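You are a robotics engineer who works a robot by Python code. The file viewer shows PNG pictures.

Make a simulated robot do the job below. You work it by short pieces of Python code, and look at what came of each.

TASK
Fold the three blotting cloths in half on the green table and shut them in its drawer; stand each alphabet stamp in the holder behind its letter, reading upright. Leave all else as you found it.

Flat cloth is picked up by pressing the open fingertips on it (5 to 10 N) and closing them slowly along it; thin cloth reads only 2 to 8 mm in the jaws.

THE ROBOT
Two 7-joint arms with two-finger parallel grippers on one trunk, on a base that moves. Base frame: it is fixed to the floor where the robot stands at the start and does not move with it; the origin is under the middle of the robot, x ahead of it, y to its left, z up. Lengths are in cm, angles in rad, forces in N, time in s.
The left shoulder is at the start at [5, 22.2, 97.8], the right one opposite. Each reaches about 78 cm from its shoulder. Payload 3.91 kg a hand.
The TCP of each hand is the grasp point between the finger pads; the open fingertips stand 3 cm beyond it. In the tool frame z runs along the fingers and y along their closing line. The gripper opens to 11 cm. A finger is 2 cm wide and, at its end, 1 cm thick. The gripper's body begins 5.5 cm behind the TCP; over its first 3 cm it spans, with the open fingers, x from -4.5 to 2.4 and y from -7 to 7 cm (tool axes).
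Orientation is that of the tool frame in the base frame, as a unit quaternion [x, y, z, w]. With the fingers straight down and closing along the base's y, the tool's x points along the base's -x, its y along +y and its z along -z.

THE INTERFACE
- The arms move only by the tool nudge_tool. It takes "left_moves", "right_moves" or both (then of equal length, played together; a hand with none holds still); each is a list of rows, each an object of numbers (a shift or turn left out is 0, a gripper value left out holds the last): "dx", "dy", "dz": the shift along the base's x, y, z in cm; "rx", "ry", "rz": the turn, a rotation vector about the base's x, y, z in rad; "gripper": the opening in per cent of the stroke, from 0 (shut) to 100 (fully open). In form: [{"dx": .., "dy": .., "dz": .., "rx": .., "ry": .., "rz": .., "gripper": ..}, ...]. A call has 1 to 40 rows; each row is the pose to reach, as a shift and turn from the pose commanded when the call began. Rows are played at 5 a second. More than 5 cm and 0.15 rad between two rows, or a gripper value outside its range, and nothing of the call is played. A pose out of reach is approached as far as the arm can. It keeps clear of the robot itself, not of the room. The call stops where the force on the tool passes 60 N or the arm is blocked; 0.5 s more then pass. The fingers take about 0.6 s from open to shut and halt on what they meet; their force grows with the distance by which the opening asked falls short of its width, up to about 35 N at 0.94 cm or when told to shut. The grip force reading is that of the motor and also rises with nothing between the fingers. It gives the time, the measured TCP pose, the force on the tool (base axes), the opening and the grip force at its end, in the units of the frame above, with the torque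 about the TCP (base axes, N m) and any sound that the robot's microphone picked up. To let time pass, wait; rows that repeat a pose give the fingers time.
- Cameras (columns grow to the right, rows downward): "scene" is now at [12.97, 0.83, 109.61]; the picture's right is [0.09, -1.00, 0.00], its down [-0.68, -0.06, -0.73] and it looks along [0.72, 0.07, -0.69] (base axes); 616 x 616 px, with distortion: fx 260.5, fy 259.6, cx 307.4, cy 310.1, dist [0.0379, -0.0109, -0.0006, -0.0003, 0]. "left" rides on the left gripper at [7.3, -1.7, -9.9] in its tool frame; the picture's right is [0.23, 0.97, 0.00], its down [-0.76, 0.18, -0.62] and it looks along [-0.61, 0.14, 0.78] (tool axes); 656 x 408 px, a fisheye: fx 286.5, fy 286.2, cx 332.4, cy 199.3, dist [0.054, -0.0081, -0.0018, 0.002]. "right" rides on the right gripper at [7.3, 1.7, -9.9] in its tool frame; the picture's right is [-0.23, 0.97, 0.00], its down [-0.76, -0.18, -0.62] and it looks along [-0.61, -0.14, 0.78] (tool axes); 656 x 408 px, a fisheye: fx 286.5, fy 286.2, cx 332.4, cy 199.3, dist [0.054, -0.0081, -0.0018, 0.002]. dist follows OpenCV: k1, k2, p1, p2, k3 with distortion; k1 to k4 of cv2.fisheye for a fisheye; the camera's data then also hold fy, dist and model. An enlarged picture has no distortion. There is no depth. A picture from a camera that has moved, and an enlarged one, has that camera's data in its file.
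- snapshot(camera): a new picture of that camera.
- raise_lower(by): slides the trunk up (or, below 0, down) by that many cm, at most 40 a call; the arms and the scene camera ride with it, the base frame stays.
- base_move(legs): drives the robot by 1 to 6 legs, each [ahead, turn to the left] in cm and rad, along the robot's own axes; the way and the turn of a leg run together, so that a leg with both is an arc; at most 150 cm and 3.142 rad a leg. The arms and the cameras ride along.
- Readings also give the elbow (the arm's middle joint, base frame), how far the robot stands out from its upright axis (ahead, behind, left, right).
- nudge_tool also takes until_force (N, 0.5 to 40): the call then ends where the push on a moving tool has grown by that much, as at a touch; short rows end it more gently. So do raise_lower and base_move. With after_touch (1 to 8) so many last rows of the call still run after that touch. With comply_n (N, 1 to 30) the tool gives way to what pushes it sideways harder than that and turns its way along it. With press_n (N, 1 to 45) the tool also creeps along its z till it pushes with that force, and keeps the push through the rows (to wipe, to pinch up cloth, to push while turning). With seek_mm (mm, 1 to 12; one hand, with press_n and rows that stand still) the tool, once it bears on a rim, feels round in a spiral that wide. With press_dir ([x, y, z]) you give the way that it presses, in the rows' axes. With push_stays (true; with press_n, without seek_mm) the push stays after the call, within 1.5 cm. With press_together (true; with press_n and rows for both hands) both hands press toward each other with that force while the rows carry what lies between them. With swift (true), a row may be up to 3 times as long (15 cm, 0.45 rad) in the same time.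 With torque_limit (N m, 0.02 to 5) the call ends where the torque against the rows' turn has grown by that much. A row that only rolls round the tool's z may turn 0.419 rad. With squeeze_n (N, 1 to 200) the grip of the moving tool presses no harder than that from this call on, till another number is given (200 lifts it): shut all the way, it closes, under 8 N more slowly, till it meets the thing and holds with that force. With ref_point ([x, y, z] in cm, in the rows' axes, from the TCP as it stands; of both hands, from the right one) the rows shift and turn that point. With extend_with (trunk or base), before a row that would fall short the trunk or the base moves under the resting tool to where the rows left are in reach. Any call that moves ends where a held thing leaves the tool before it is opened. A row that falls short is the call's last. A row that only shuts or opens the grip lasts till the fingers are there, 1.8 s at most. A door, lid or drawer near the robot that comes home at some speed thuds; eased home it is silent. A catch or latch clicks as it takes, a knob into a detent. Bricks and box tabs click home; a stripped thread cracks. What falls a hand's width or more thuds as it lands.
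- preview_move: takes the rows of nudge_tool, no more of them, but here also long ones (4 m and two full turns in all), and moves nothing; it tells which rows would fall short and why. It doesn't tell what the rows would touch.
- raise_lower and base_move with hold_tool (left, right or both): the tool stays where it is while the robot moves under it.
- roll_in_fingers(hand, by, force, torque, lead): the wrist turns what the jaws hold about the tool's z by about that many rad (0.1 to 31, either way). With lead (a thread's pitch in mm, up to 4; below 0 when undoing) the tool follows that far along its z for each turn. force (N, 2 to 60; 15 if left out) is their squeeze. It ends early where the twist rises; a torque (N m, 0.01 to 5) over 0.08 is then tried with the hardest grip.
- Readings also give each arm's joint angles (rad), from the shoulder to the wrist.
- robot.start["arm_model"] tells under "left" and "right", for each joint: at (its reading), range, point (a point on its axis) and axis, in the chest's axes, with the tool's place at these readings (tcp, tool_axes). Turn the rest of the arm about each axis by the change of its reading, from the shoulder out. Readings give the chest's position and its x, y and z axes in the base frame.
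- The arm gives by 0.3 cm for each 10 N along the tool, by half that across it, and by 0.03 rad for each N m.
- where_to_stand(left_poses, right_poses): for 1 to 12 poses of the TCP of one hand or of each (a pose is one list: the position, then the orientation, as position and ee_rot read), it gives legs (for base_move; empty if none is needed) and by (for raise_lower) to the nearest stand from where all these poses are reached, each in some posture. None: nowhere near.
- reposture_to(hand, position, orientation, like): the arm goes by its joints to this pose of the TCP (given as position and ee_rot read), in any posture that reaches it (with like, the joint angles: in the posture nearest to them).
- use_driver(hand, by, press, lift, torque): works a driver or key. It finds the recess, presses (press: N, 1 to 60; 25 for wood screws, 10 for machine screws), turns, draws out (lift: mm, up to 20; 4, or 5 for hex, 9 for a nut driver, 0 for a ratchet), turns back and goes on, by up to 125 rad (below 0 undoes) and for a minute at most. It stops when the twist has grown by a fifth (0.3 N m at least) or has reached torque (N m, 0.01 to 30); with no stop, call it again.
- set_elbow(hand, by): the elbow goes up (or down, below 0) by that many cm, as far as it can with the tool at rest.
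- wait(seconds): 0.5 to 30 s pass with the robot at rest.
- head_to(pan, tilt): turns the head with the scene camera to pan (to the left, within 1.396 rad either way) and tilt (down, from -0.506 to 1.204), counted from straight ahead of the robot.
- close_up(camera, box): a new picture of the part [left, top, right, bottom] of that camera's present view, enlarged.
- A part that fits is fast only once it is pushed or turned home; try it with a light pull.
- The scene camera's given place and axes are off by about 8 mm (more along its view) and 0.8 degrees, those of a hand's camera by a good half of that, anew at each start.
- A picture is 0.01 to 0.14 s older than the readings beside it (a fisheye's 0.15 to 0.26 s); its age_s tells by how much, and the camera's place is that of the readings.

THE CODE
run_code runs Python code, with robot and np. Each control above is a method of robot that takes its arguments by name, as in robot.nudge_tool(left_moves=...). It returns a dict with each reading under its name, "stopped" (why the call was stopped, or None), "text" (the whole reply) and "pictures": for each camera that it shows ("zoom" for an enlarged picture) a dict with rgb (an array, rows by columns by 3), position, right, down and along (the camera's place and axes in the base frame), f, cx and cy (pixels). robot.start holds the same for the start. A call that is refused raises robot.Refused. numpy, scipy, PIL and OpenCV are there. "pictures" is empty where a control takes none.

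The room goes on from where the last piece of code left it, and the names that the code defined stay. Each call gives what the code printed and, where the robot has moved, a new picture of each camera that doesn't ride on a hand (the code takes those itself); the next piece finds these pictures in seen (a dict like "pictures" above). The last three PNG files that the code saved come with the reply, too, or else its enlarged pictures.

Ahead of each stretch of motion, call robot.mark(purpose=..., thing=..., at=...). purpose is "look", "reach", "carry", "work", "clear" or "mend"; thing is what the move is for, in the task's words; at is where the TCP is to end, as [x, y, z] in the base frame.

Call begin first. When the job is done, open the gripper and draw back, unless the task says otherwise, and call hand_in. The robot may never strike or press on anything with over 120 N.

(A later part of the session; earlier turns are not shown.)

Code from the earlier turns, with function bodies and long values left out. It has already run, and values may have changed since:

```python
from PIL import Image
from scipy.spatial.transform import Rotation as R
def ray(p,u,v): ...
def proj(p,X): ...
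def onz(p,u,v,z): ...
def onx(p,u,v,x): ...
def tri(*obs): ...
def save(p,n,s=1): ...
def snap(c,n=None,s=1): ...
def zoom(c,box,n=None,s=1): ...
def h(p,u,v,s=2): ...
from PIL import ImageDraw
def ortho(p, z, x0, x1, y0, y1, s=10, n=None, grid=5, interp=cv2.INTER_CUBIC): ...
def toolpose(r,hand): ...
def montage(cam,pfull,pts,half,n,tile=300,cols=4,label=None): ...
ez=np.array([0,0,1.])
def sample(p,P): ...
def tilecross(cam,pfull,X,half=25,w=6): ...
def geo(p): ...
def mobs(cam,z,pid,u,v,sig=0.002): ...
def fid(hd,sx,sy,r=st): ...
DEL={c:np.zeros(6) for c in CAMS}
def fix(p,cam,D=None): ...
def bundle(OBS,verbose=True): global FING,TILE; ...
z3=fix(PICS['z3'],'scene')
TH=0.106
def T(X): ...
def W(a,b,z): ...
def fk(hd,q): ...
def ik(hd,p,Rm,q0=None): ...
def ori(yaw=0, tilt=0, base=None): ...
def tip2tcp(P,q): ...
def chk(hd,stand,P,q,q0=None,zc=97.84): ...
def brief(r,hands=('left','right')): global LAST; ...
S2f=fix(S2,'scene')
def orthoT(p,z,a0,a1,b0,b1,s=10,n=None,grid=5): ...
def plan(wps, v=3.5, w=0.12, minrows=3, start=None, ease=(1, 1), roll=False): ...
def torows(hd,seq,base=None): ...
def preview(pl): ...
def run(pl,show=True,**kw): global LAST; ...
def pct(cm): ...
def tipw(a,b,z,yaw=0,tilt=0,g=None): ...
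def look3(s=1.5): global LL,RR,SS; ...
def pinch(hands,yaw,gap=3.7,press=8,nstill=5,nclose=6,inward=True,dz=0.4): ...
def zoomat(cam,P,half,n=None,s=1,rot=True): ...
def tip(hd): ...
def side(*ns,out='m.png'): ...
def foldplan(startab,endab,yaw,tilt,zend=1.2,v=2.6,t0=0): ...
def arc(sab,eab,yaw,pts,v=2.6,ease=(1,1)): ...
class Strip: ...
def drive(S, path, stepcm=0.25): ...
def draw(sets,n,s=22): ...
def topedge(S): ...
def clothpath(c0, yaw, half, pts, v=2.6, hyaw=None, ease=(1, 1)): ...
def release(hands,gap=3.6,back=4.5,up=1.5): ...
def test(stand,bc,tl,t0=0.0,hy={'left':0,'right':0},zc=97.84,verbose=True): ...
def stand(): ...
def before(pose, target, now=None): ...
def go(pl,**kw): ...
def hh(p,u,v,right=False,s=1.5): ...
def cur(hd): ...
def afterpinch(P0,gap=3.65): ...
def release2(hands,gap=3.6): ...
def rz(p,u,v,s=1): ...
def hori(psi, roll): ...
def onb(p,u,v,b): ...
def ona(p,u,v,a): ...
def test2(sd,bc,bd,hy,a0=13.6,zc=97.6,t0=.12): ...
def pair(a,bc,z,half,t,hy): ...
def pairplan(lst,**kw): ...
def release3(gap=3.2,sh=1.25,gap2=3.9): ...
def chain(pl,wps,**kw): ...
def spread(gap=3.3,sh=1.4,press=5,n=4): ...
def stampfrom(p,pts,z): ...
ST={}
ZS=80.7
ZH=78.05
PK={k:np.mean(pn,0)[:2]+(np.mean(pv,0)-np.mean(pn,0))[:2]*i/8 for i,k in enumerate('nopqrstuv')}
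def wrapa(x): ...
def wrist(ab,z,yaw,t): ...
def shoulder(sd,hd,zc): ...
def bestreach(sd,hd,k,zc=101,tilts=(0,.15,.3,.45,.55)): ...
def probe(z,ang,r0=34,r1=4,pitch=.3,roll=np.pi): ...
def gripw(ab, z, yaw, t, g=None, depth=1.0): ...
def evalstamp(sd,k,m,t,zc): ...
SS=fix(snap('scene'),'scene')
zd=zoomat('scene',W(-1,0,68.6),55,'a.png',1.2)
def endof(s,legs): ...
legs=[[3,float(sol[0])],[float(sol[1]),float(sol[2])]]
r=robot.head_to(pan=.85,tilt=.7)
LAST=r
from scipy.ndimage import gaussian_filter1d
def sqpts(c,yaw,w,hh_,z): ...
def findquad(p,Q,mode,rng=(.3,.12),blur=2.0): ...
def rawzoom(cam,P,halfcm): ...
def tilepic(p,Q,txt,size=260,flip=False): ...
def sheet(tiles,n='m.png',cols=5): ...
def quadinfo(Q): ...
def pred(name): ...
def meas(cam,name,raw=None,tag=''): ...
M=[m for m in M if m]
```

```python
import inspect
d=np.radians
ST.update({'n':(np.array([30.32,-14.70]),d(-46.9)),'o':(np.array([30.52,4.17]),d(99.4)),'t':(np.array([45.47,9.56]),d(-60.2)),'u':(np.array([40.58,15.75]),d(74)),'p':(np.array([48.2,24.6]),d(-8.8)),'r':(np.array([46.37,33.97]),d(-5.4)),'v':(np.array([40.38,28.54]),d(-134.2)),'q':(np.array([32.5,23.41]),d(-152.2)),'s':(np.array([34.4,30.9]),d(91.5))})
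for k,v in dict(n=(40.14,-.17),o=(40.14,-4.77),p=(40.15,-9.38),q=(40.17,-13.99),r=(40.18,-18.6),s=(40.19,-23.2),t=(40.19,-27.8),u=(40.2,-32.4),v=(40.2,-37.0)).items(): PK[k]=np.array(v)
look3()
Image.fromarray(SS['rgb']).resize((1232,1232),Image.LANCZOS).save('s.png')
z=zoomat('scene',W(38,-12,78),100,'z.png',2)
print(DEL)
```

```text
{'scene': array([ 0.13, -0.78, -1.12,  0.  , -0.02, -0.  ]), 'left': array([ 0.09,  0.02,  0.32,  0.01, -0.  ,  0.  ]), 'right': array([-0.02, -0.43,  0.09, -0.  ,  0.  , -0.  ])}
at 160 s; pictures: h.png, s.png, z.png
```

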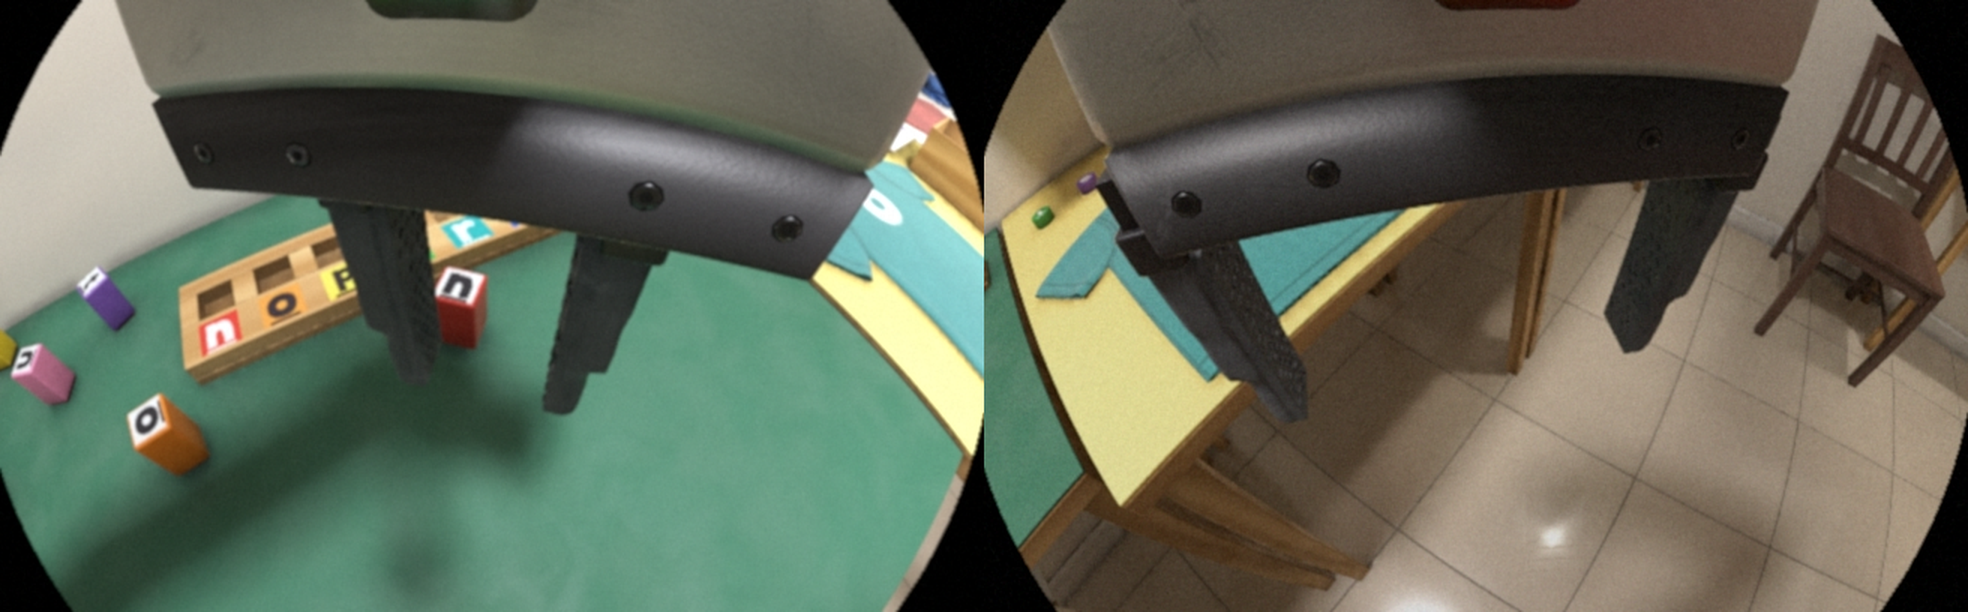

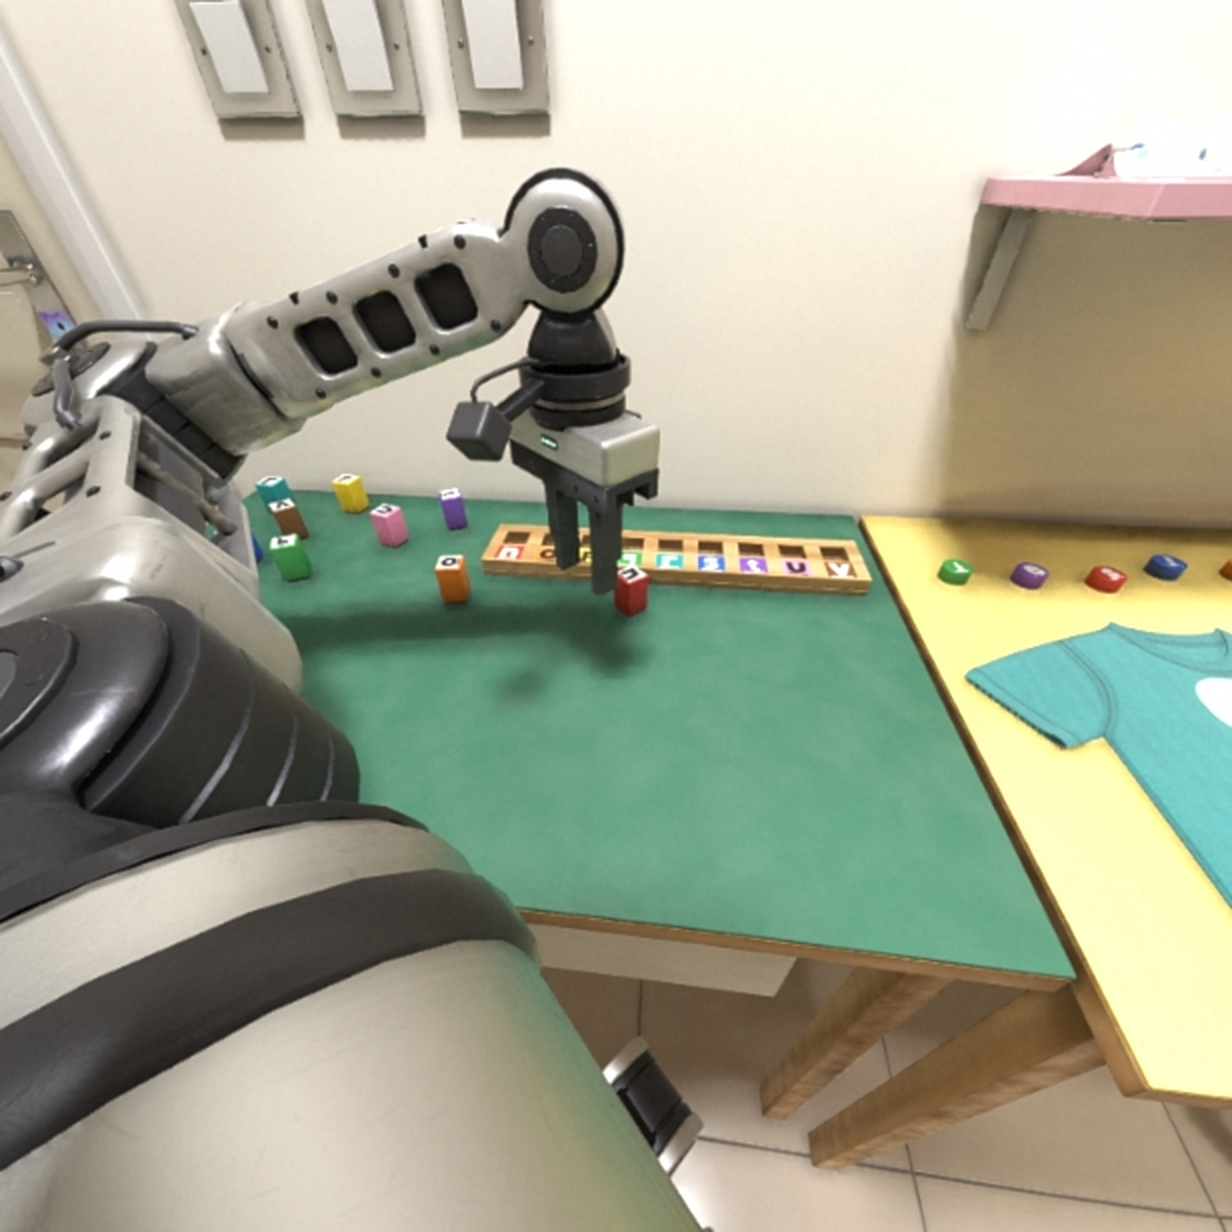

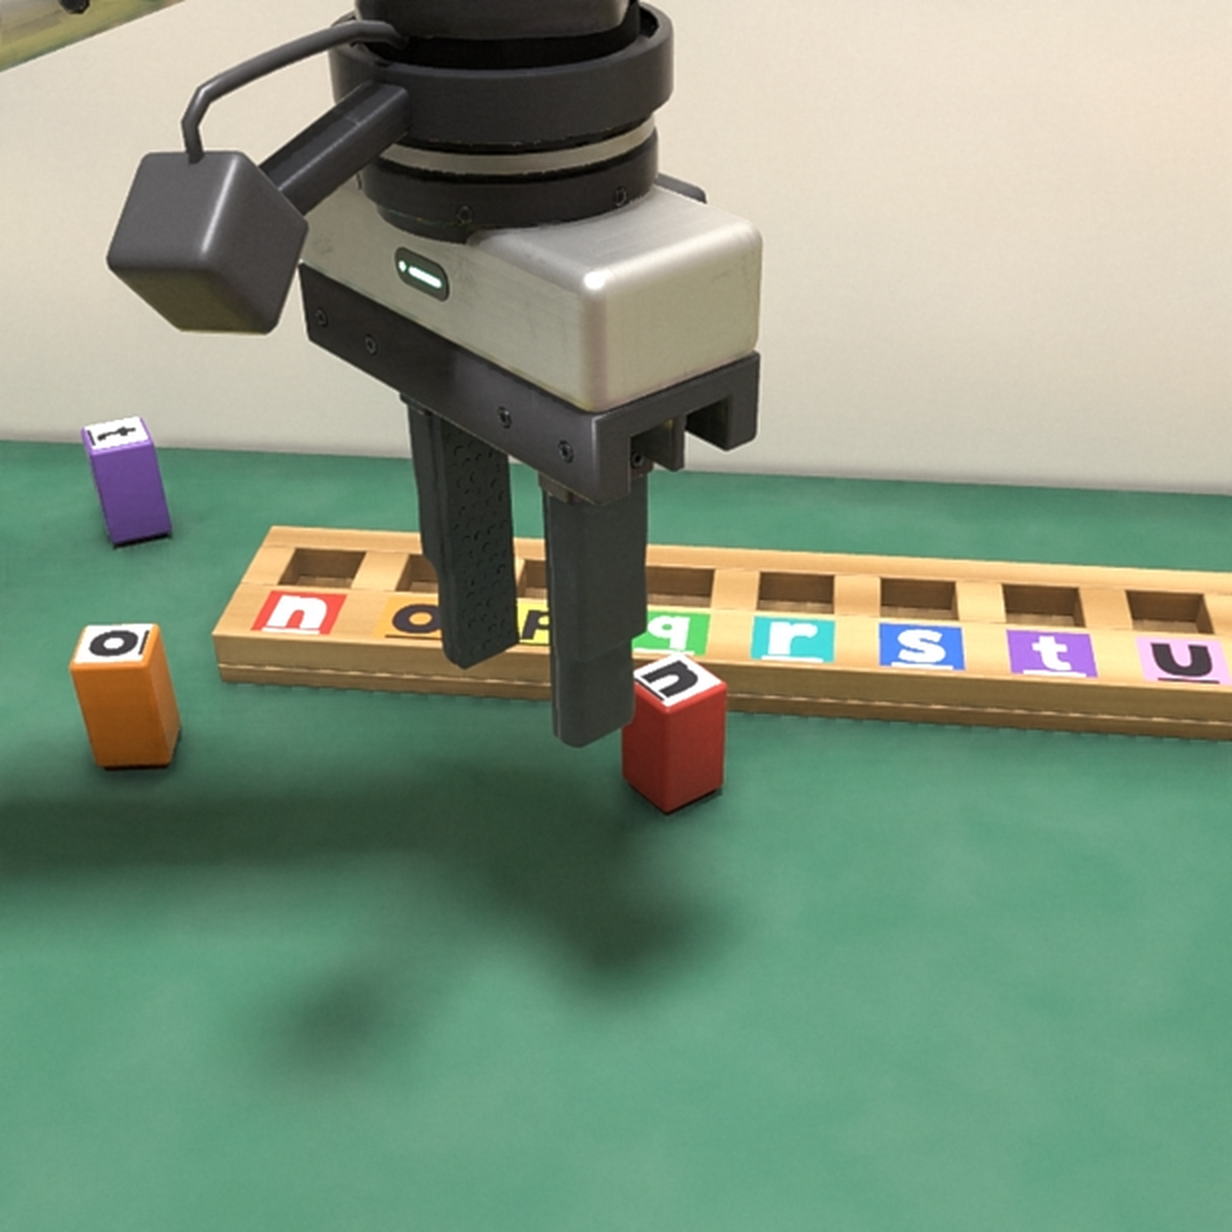

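```python
ZG=79.85   # grip point 1 cm behind the tips
def pickplan(k,m=0,t=0,via=(),yaw=None,op=3.9,v=3.5,w=.13,zh=83.4):
    c=ST[k][0];y=ST[k][1]+m*np.pi/2 if yaw is None else yaw
    wps=list(via)+[gripw(c,zh,y,t,pct(op)),gripw(c,ZG+1.6,y,t,pct(op))]
    pl=plan({'left':wps+[gripw(c,ZG,y,t,pct(op))]},v=v,w=w)
    return pl
def showpl(pl):
    for p,q,g in pl['left']:
        tp=T(p+q.apply([0,0,3]));x=q.apply([0,1,0]);print(np.round(tp,2),round(wrapa(np.arctan2(x[1],x[0])-np.pi/2-TH),2),round(g,1))
pl=pickplan('n',v=2.5)
showpl(pl);print(preview(pl))
```

```text
[ 22.55 -12.01  85.96] -0.75 35.5
[ 24.17 -12.57  85.86] -0.76 35.5
[ 26.3  -13.31  85.5 ] -0.77 35.5
[ 28.35 -14.02  84.77] -0.79 35.5
[ 30.03 -14.6   83.37] -0.81 35.5
[ 30.32 -14.7   81.14] -0.82 35.5
[ 30.32 -14.7   79.42] -0.82 35.5
[ 30.32 -14.7   78.85] -0.82 35.5
every row is in reach
at 160 s; pictures: scene
```

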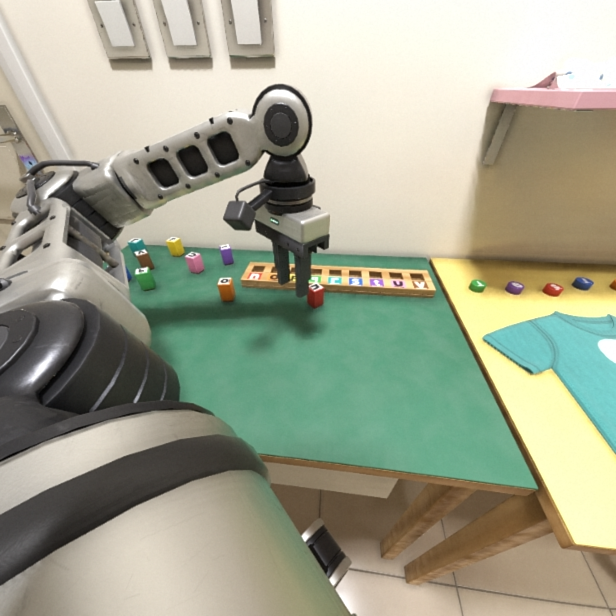

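```python
pl=pickplan('n',v=2.5,op=4.2,zh=84.2)
robot.mark(purpose='reach',thing='alphabet stamp n',at=[float(x) for x in pl['left'][-1][0]])
r=go(pl)
look3()
z=zoomat('left',W(*ST['n'][0],80.7),110,'z.png',1.5)
m=meas('left','Sn');
p,q=toolpose(LAST,'left');print('in tool',q.inv().apply(W(*m['c'][:2],ZS)-p))
m['tile'].save('m.png')
```

```text
t 162.7 stopped None
left tcpT [ 30.3  -14.6   81.87] tipT [ 30.3  -14.6   78.87] F [1.3, 0.5, 1.7] gap 4.03 gf 0.0 q [ 1.61  1.36 -1.49  1.87  1.62 -1.68  0.45]
chestT [-24.49 -16.43  97.1 ] phi -0.747 [39.35, -13.03, -0.644]
left  Sn [ 30.32 -14.61] -46.9 2.19 2.18 [np.float64(19.3), np.float64(19.2), np.float64(17.6), np.float64(17.5)]
in tool [-0.02  0.01  1.17]
at 163 s; pictures: scene, h.png, z.png, m.png
```

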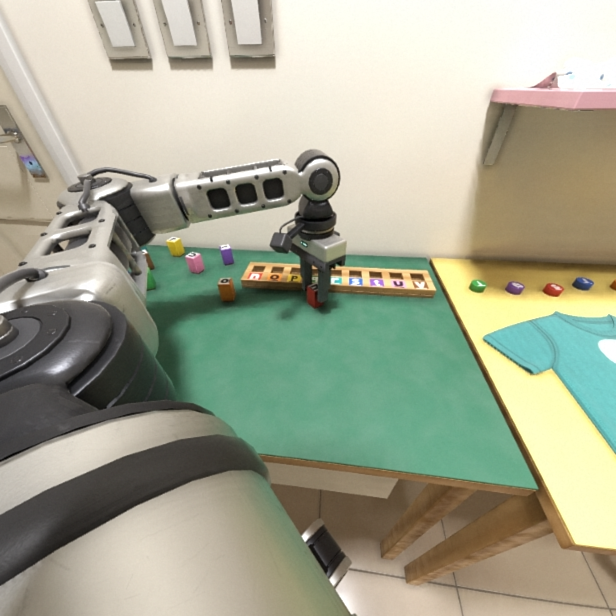

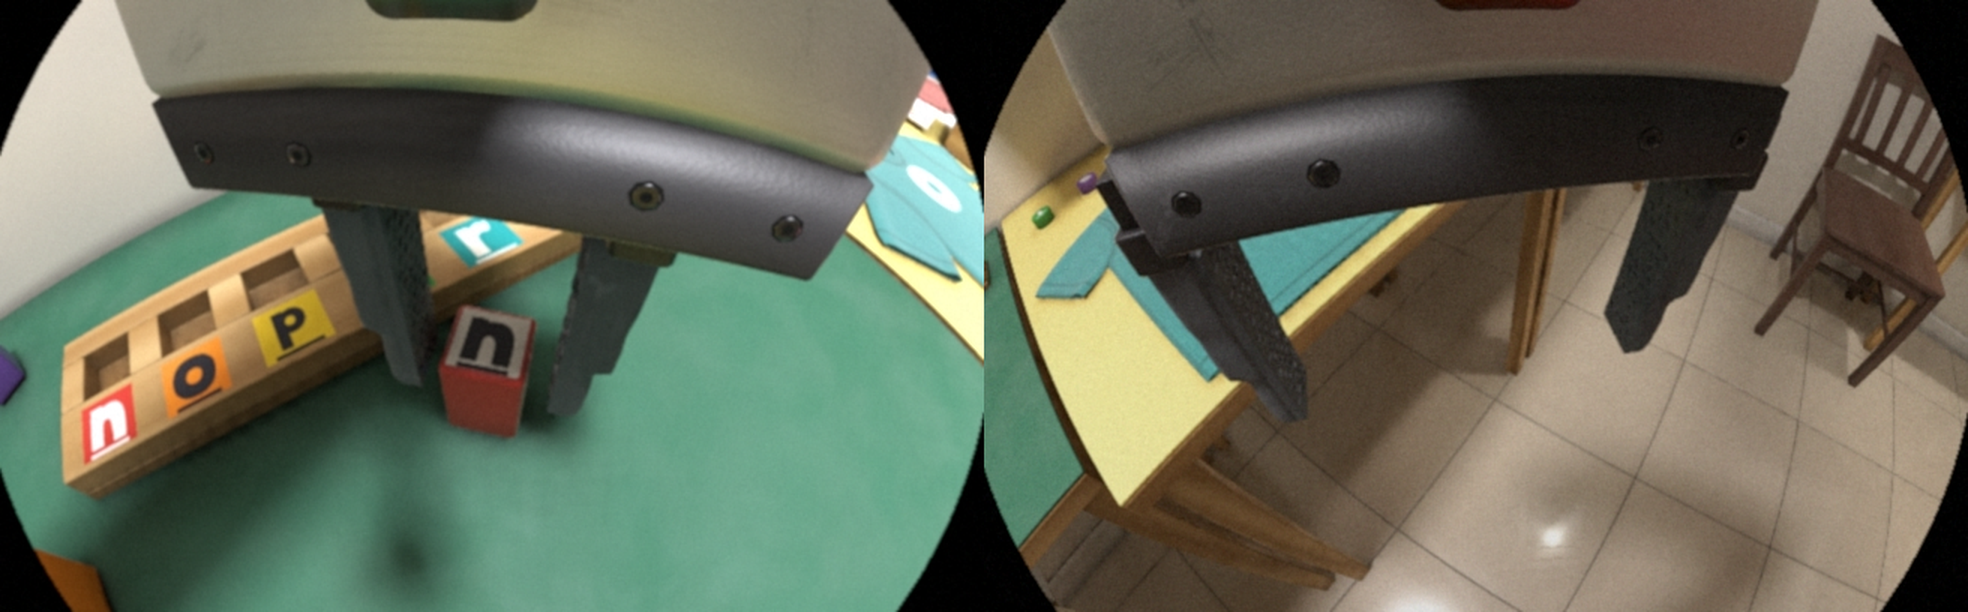

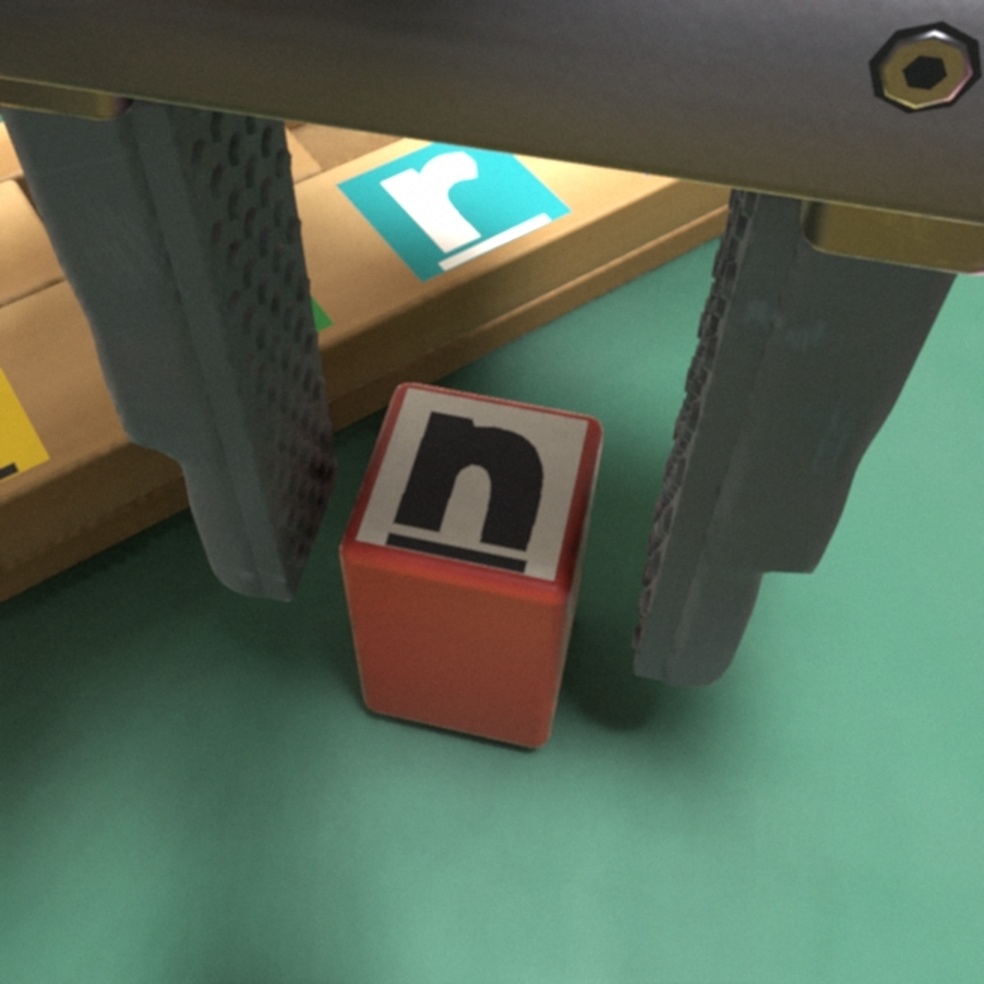

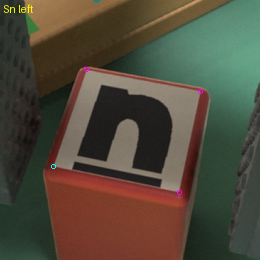

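```python
def closeon(sq=15):
    p,q=cur('left');r=run({'left':[(p,q,0.0)]},squeeze_n=sq);return r
def inhand(k,zs=None,show=True):
    # label of the held stamp in the tool frame, measured while it still stands on the table
    look3();m=meas('left','S'+k);p,q=toolpose(LAST,'left')
    c=W(m['c'][0],m['c'][1],ZS);yw=ST[k][1]+wrapa(4*(m['yaw']-ST[k][1]))/4
    o=q.inv().apply(c-p);Rs=q.inv()*R.from_rotvec([0,0,TH+yw])
    if show: print('label in tool',o,'yaw',np.degrees(yw))
    return o,Rs,m
r=closeon()
o,Rs,m=inhand('n');m['tile'].save('m.png')
p,q=toolpose(LAST,'left');print((q*ori(0,0).inv()).as_rotvec(degrees=True))
```

```text
t 163.9 stopped None
left tcpT [ 30.22 -14.61  81.89] tipT [ 30.22 -14.61  78.89] F [2.0, 2.1, 3.0] gap 2.52 gf 12.4 q [ 1.61  1.36 -1.49  1.88  1.61 -1.68  0.45]
chestT [-24.5  -16.43  97.1 ] phi -0.747 [39.35, -13.03, -0.644]
left  Sn [ 30.29 -14.73] -47.0 2.19 2.18 [np.float64(17.6), np.float64(17.3), np.float64(17.4), np.float64(15.0)]
label in tool [-0.14 -0.03  1.19] yaw -47.030544254714194
[  0.     0.   -46.93]
at 164 s; pictures: scene, h.png, m.png
```

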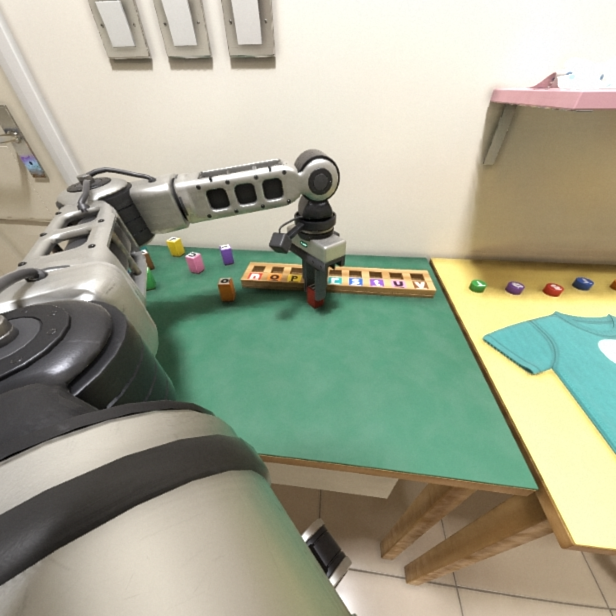

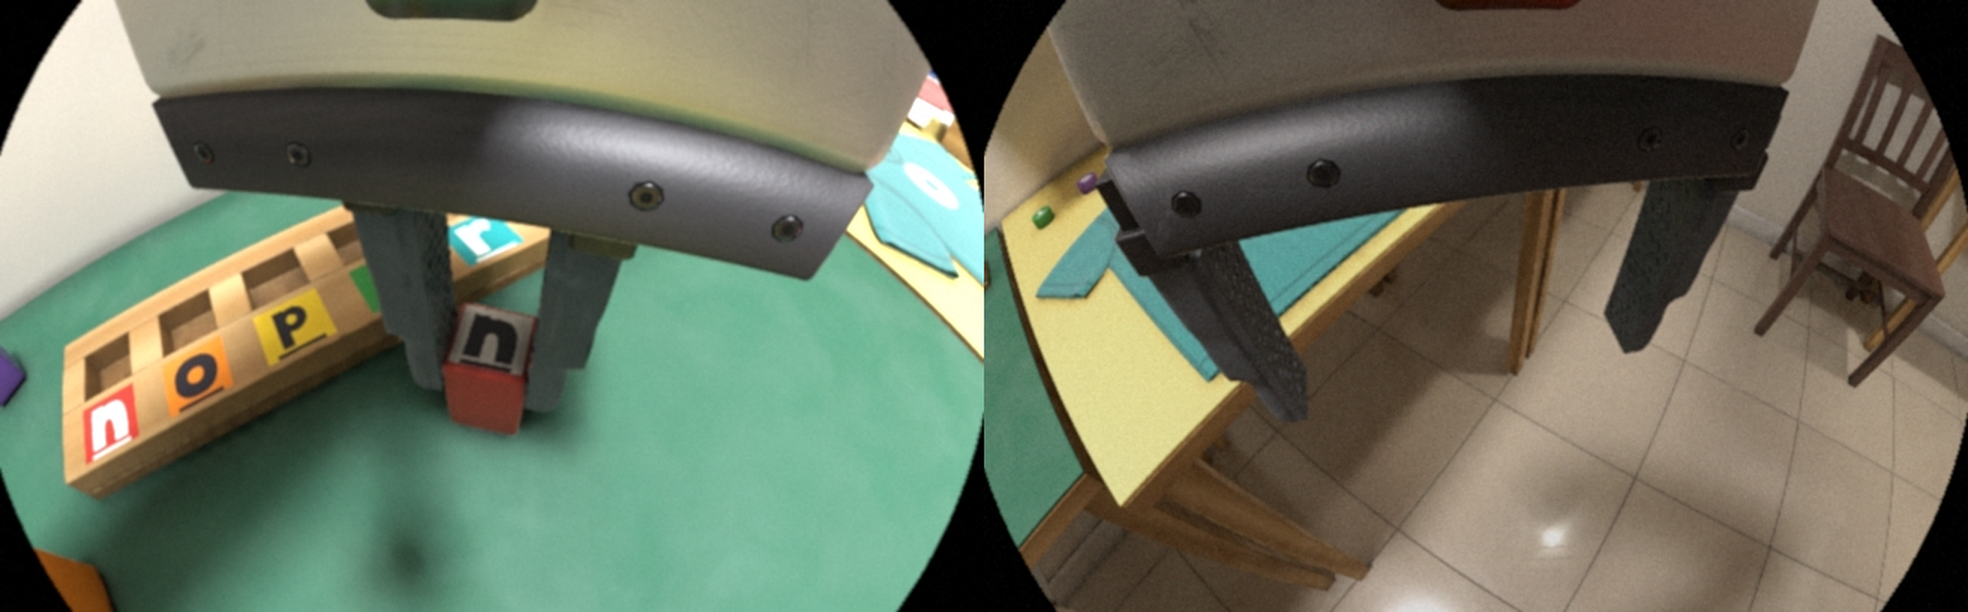

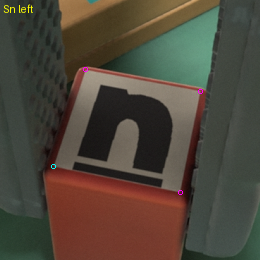

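```python
HOLD=dict(o=o,Rs=Rs)
def stampw(ab,ztop,yaw=0,g=None):
    q=R.from_rotvec([0,0,TH+yaw])*HOLD['Rs'].inv()
    return (W(ab[0],ab[1],ztop)-q.apply(HOLD['o']),q,g)
def held():
    p,q=toolpose(LAST,'left');Rw=q*HOLD['Rs'];x=Rw.apply([1,0,0])
    return T(p+q.apply(HOLD['o'])),wrapa(np.arctan2(x[1],x[0])-TH)
c,y=held();print(c,y)
A=c[:2];B=PK['n']
pl=plan({'left':[stampw(A+(B-A)*.03,ZS+2.2,y*.97),stampw(A+(B-A)*.3,ZS+4.2,y*.65),stampw(A+(B-A)*.9,ZS+4.0,y*.03),stampw(B,ZS+2.65,0)]},v=2.8,w=.13)
showpl(pl)
robot.mark(purpose='carry',thing='alphabet stamp n',at=[float(x) for x in pl['left'][-1][0]])
r=go(pl);print(held())
look3()
z=zoomat('left',W(*PK['n'],79.5),110,'z.png',1.5)
z2=zoomat('scene',W(*PK['n'],79.5),30,'z2.png',1.5)
```

```text
[ 30.29 -14.73  80.7 ] -0.8208378462496655
[ 30.26 -14.55  79.55] -0.81 0.0
[ 30.59 -14.05  81.3 ] -0.78 0.0
[ 31.71 -12.39  82.56] -0.65 0.0
[ 33.12 -10.29  83.09] -0.53 0.0
[34.51 -8.24 83.08] -0.41 0.0
[35.98 -6.06 83.05] -0.29 0.0
[37.45 -3.9  83.  ] -0.16 0.0
[38.82 -1.87 82.91] -0.04 0.0
[39.74 -0.52 82.01] -0.01 0.0
[40.   -0.14 81.54] 0.0 0.0
t 166.4 stopped None
left tcpT [40.03 -0.15 84.54] tipT [40.04 -0.16 81.54] F [2.1, 0.9, 0.7] gap 2.52 gf 12.9 q [ 1.61  1.53 -1.4   1.46  1.55 -1.78  0.68]
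chestT [-24.49 -16.43  97.1 ] phi -0.748 [39.35, -13.03, -0.644]
(array([40.18, -0.19, 83.35]), np.float64(-0.003730070460991275))
at 166 s; pictures: scene, h.png, z.png, z2.png
```

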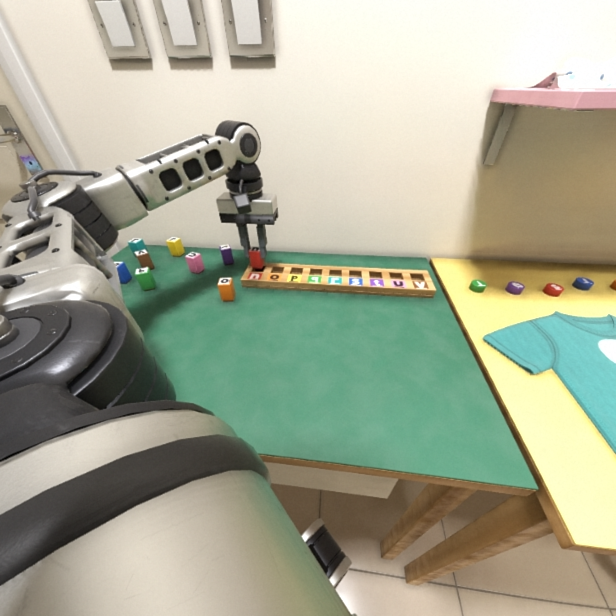

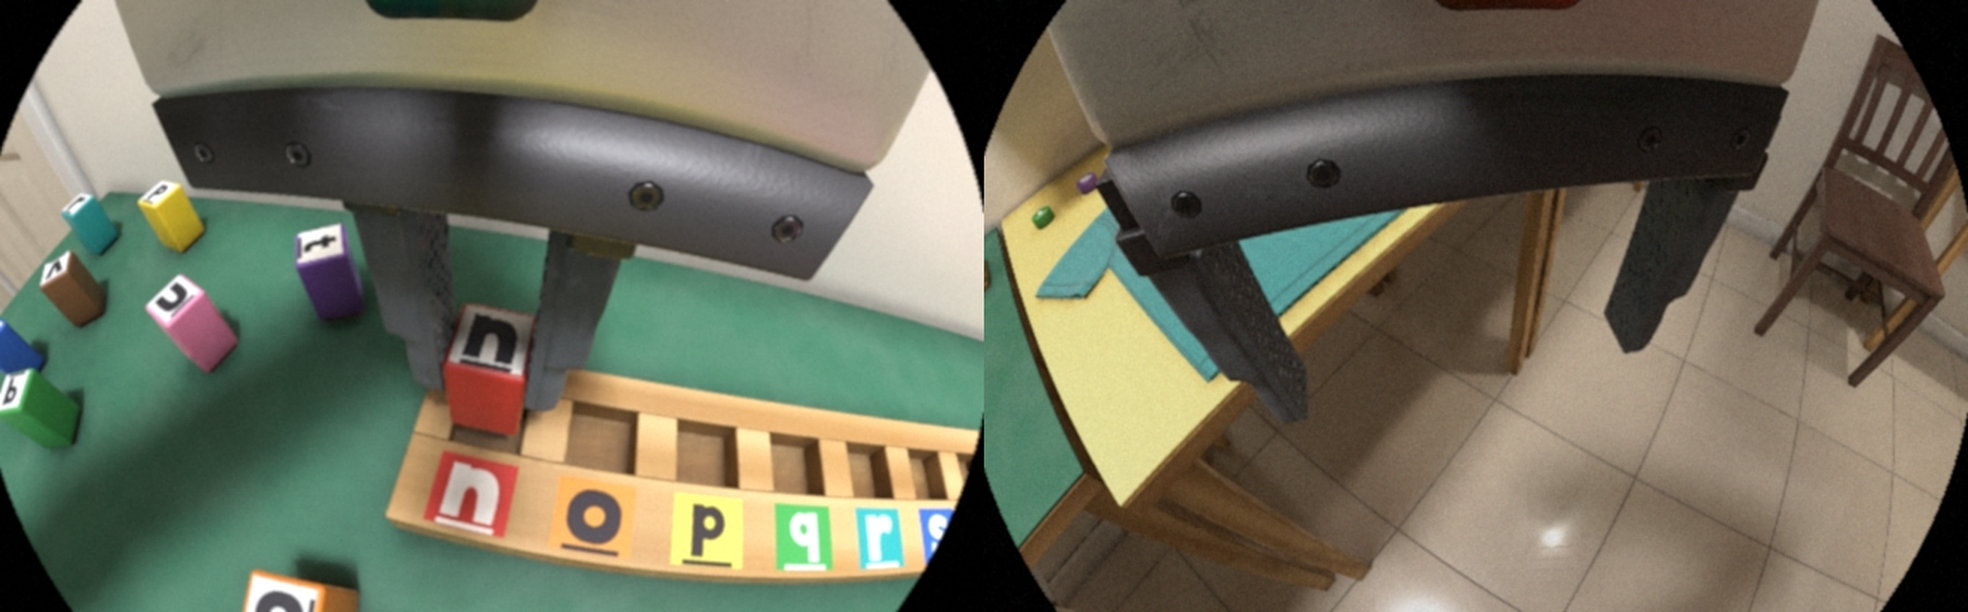

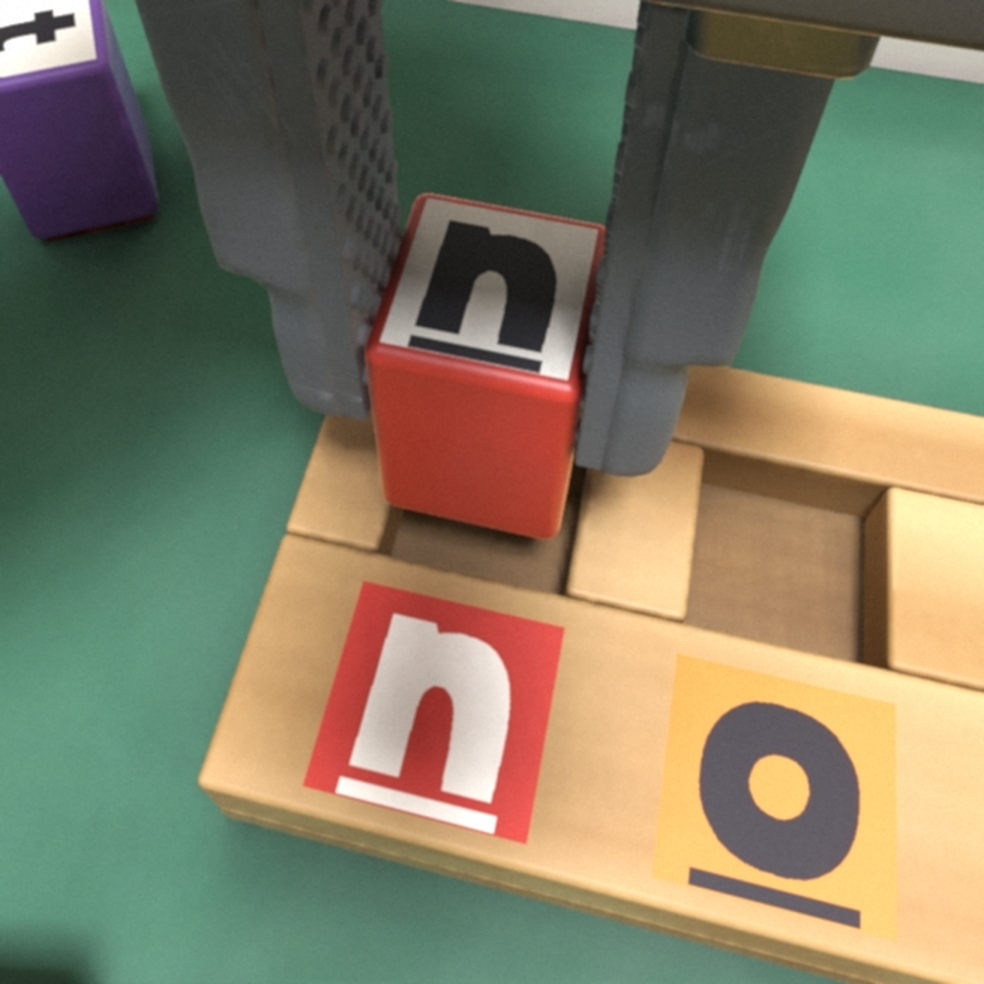

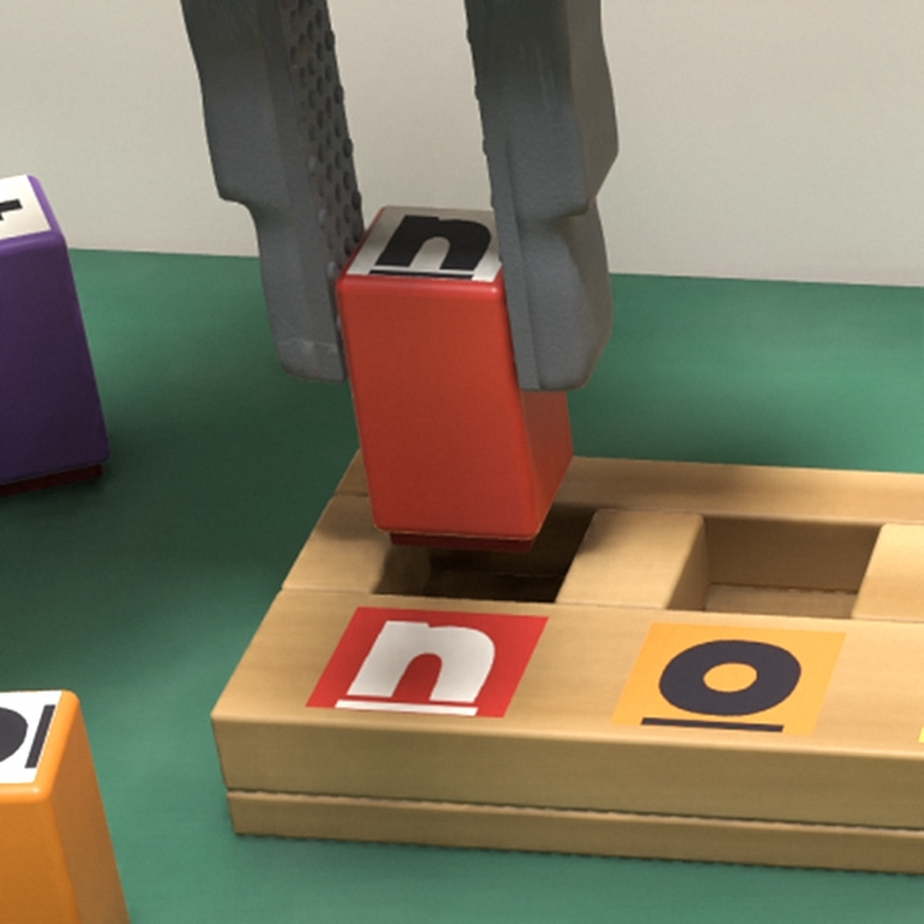

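```python
tl=[]
for nm in ['Po','Pp','Pq','Pr','St','Su','Sp','Sv','Sr']:
    m=meas('left',nm)
    if m: tl.append(m['tile'])
for nm in ['Po','So','Ss','Sq']:
    m=meas('scene',nm)
    if m: tl.append(m['tile'])
sheet(tl)
c,y=held()
I=Image.fromarray(z['rgb']);from PIL import ImageDraw
D=ImageDraw.Draw(I)
for Q,col in [(sqpts(c[:2],y,2.52,2.52,ZH),'cyan'),(sqpts(c[:2],y,2.2,2.2,c[2]),'lime'),(sqpts(c[:2],y,2.52,2.52,c[2]-4.4),'yellow')]:
    uv=proj(z,Q);D.line([tuple(x) for x in uv]+[tuple(uv[0])],fill=col)
I.rotate(180).resize((1312,1312),Image.LANCZOS).save('z.png')
```

```text
left  Po [40.1  -4.88] -0.2 2.88 2.9 [np.float64(10.9), np.float64(12.4), np.float64(8.1), np.float64(9.2)]
left  Pp [40.1  -9.48] -0.1 2.86 2.88 [np.float64(13.5), np.float64(11.0), np.float64(9.9), np.float64(10.6)]
left  Pq [ 40.09 -14.08] -0.0 2.85 2.88 [np.float64(15.9), np.float64(8.8), np.float64(9.5), np.float64(10.1)]
left  Pr [ 40.09 -18.69] -0.1 2.83 2.87 [np.float64(16.7), np.float64(7.2), np.float64(9.1), np.float64(9.0)]
left  St [45.62  9.48] -60.2 2.2 2.2 [np.float64(19.4), np.float64(23.9), np.float64(27.4), np.float64(15.5)]
left  Su [40.74 15.74] 73.4 2.2 2.08 [np.float64(12.4), np.float64(15.1), np.float64(16.1), np.float64(15.1)]
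left  Sp [48.35 24.49] -8.8 2.21 2.2 [np.float64(15.9), np.float64(20.6), np.float64(19.0), np.float64(9.5)]
left  Sv [40.6  28.45] -134.2 2.2 2.24 [np.float64(8.4), np.float64(19.6), np.float64(19.1), np.float64(29.3)]
left  Sr [46.6  33.88] -5.4 2.22 2.2 [np.float64(17.6), np.float64(16.8), np.float64(14.7), np.float64(7.1)]
scene  Po [40.2  -4.79] -0.2 2.86 2.85 [np.float64(10.2), np.float64(15.2), np.float64(5.0), np.float64(8.5)]
scene  So [30.47  4.11] 99.4 2.22 2.21 [np.float64(21.4), np.float64(15.6), np.float64(33.1), np.float64(23.7)]
scene  Ss [34.59 30.66] 88.7 1.78 1.97 [np.float64(16.7), np.float64(14.7), np.float64(0.6), np.float64(0.6)]
scene  Sq [32.51 23.41] -152.2 2.2 2.25 [np.float64(10.5), np.float64(28.0), np.float64(18.0), np.float64(28.5)]
at 166 s; pictures: m.png, z.png
```

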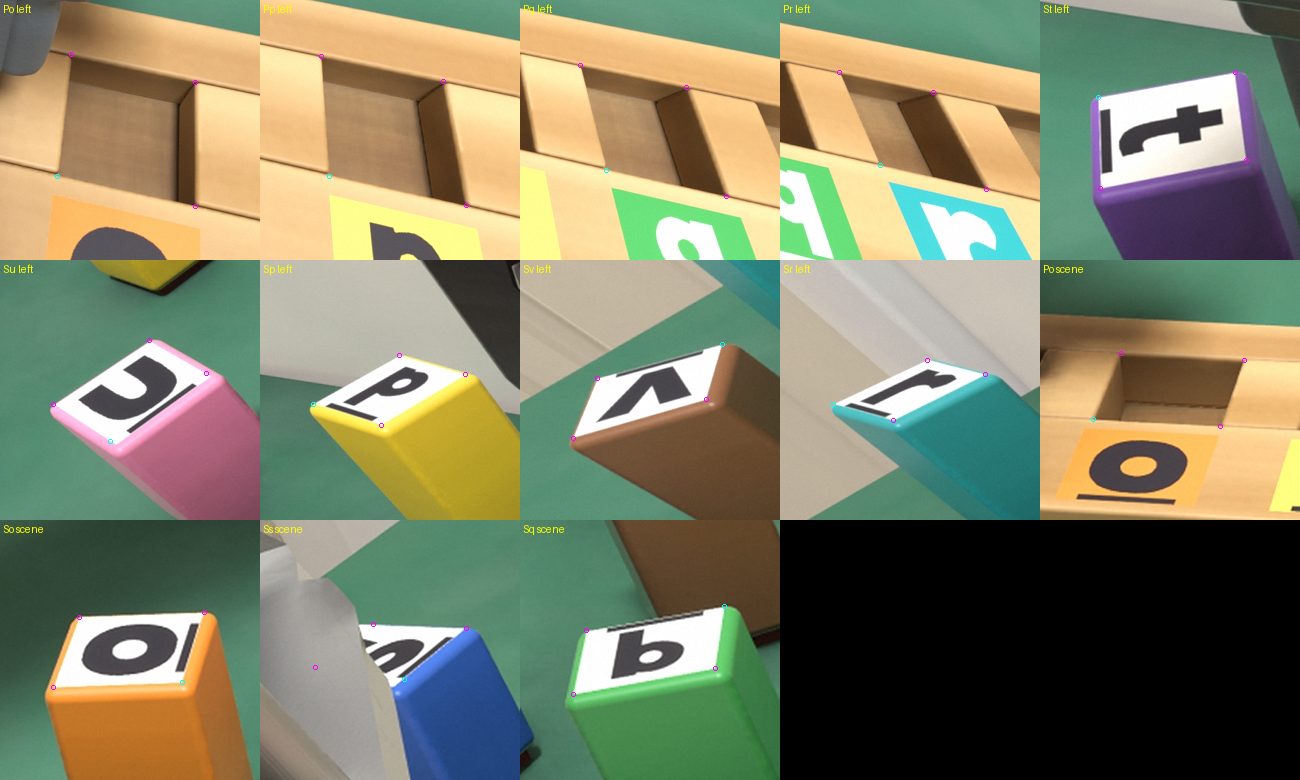

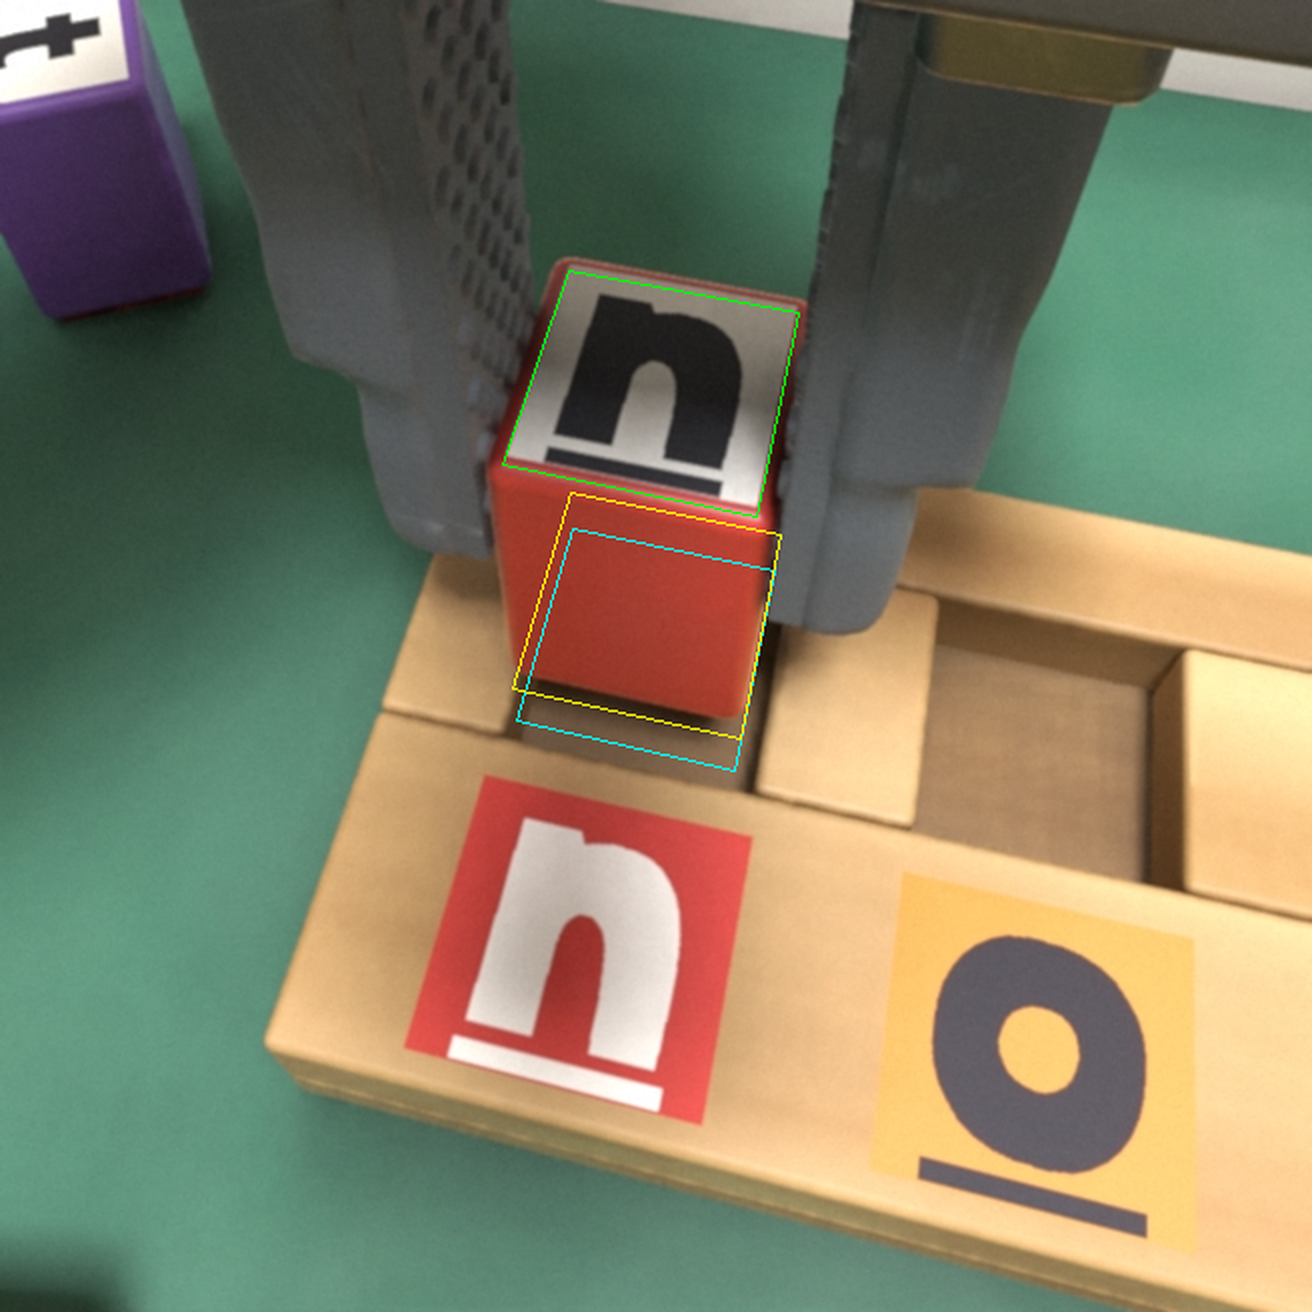

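```python
def insert(ab,yaw=0,zend=81.2,uf=6):
    c,y=held();zs=[c[2]-.35];
    while zs[-1]-.45>zend: zs.append(zs[-1]-.45)
    zs.append(zend)
    pl={'left':[stampw(ab,z,yaw,0.0) for z in zs]}
    r=run(pl,until_force=uf);print('held',held());return r
robot.mark(purpose='carry',thing='alphabet stamp n',at=[float(x) for x in stampw((40.12,-.26),81.45)[0]])
r=insert((40.11,-.26))
look3()
z=zoomat('left',W(*PK['n'],79.5),110,'z.png',1.5)
z2=zoomat('scene',W(*PK['n'],79.5),30,'z2.png',1.5)
```

```text
t 168.2 stopped stopped in row 6 (left hand): the force on the tool changed by as much as was asked; the commanded pose now lies on the row's line, as far along as the tool got
left tcpT [39.94 -0.21 82.68] tipT [39.92 -0.22 79.68] F [-0.3, 0.5, 0.6] gap 2.52 gf 12.3 q [ 1.57  1.54 -1.42  1.47  1.56 -1.72  0.69]
chestT [-24.49 -16.44  97.09] phi -0.748 [39.42, -12.59, -0.648]
held (array([40.07, -0.25, 81.49]), np.float64(0.0063548251222931285))
at 168 s; pictures: scene, h.png, z.png, z2.png
```

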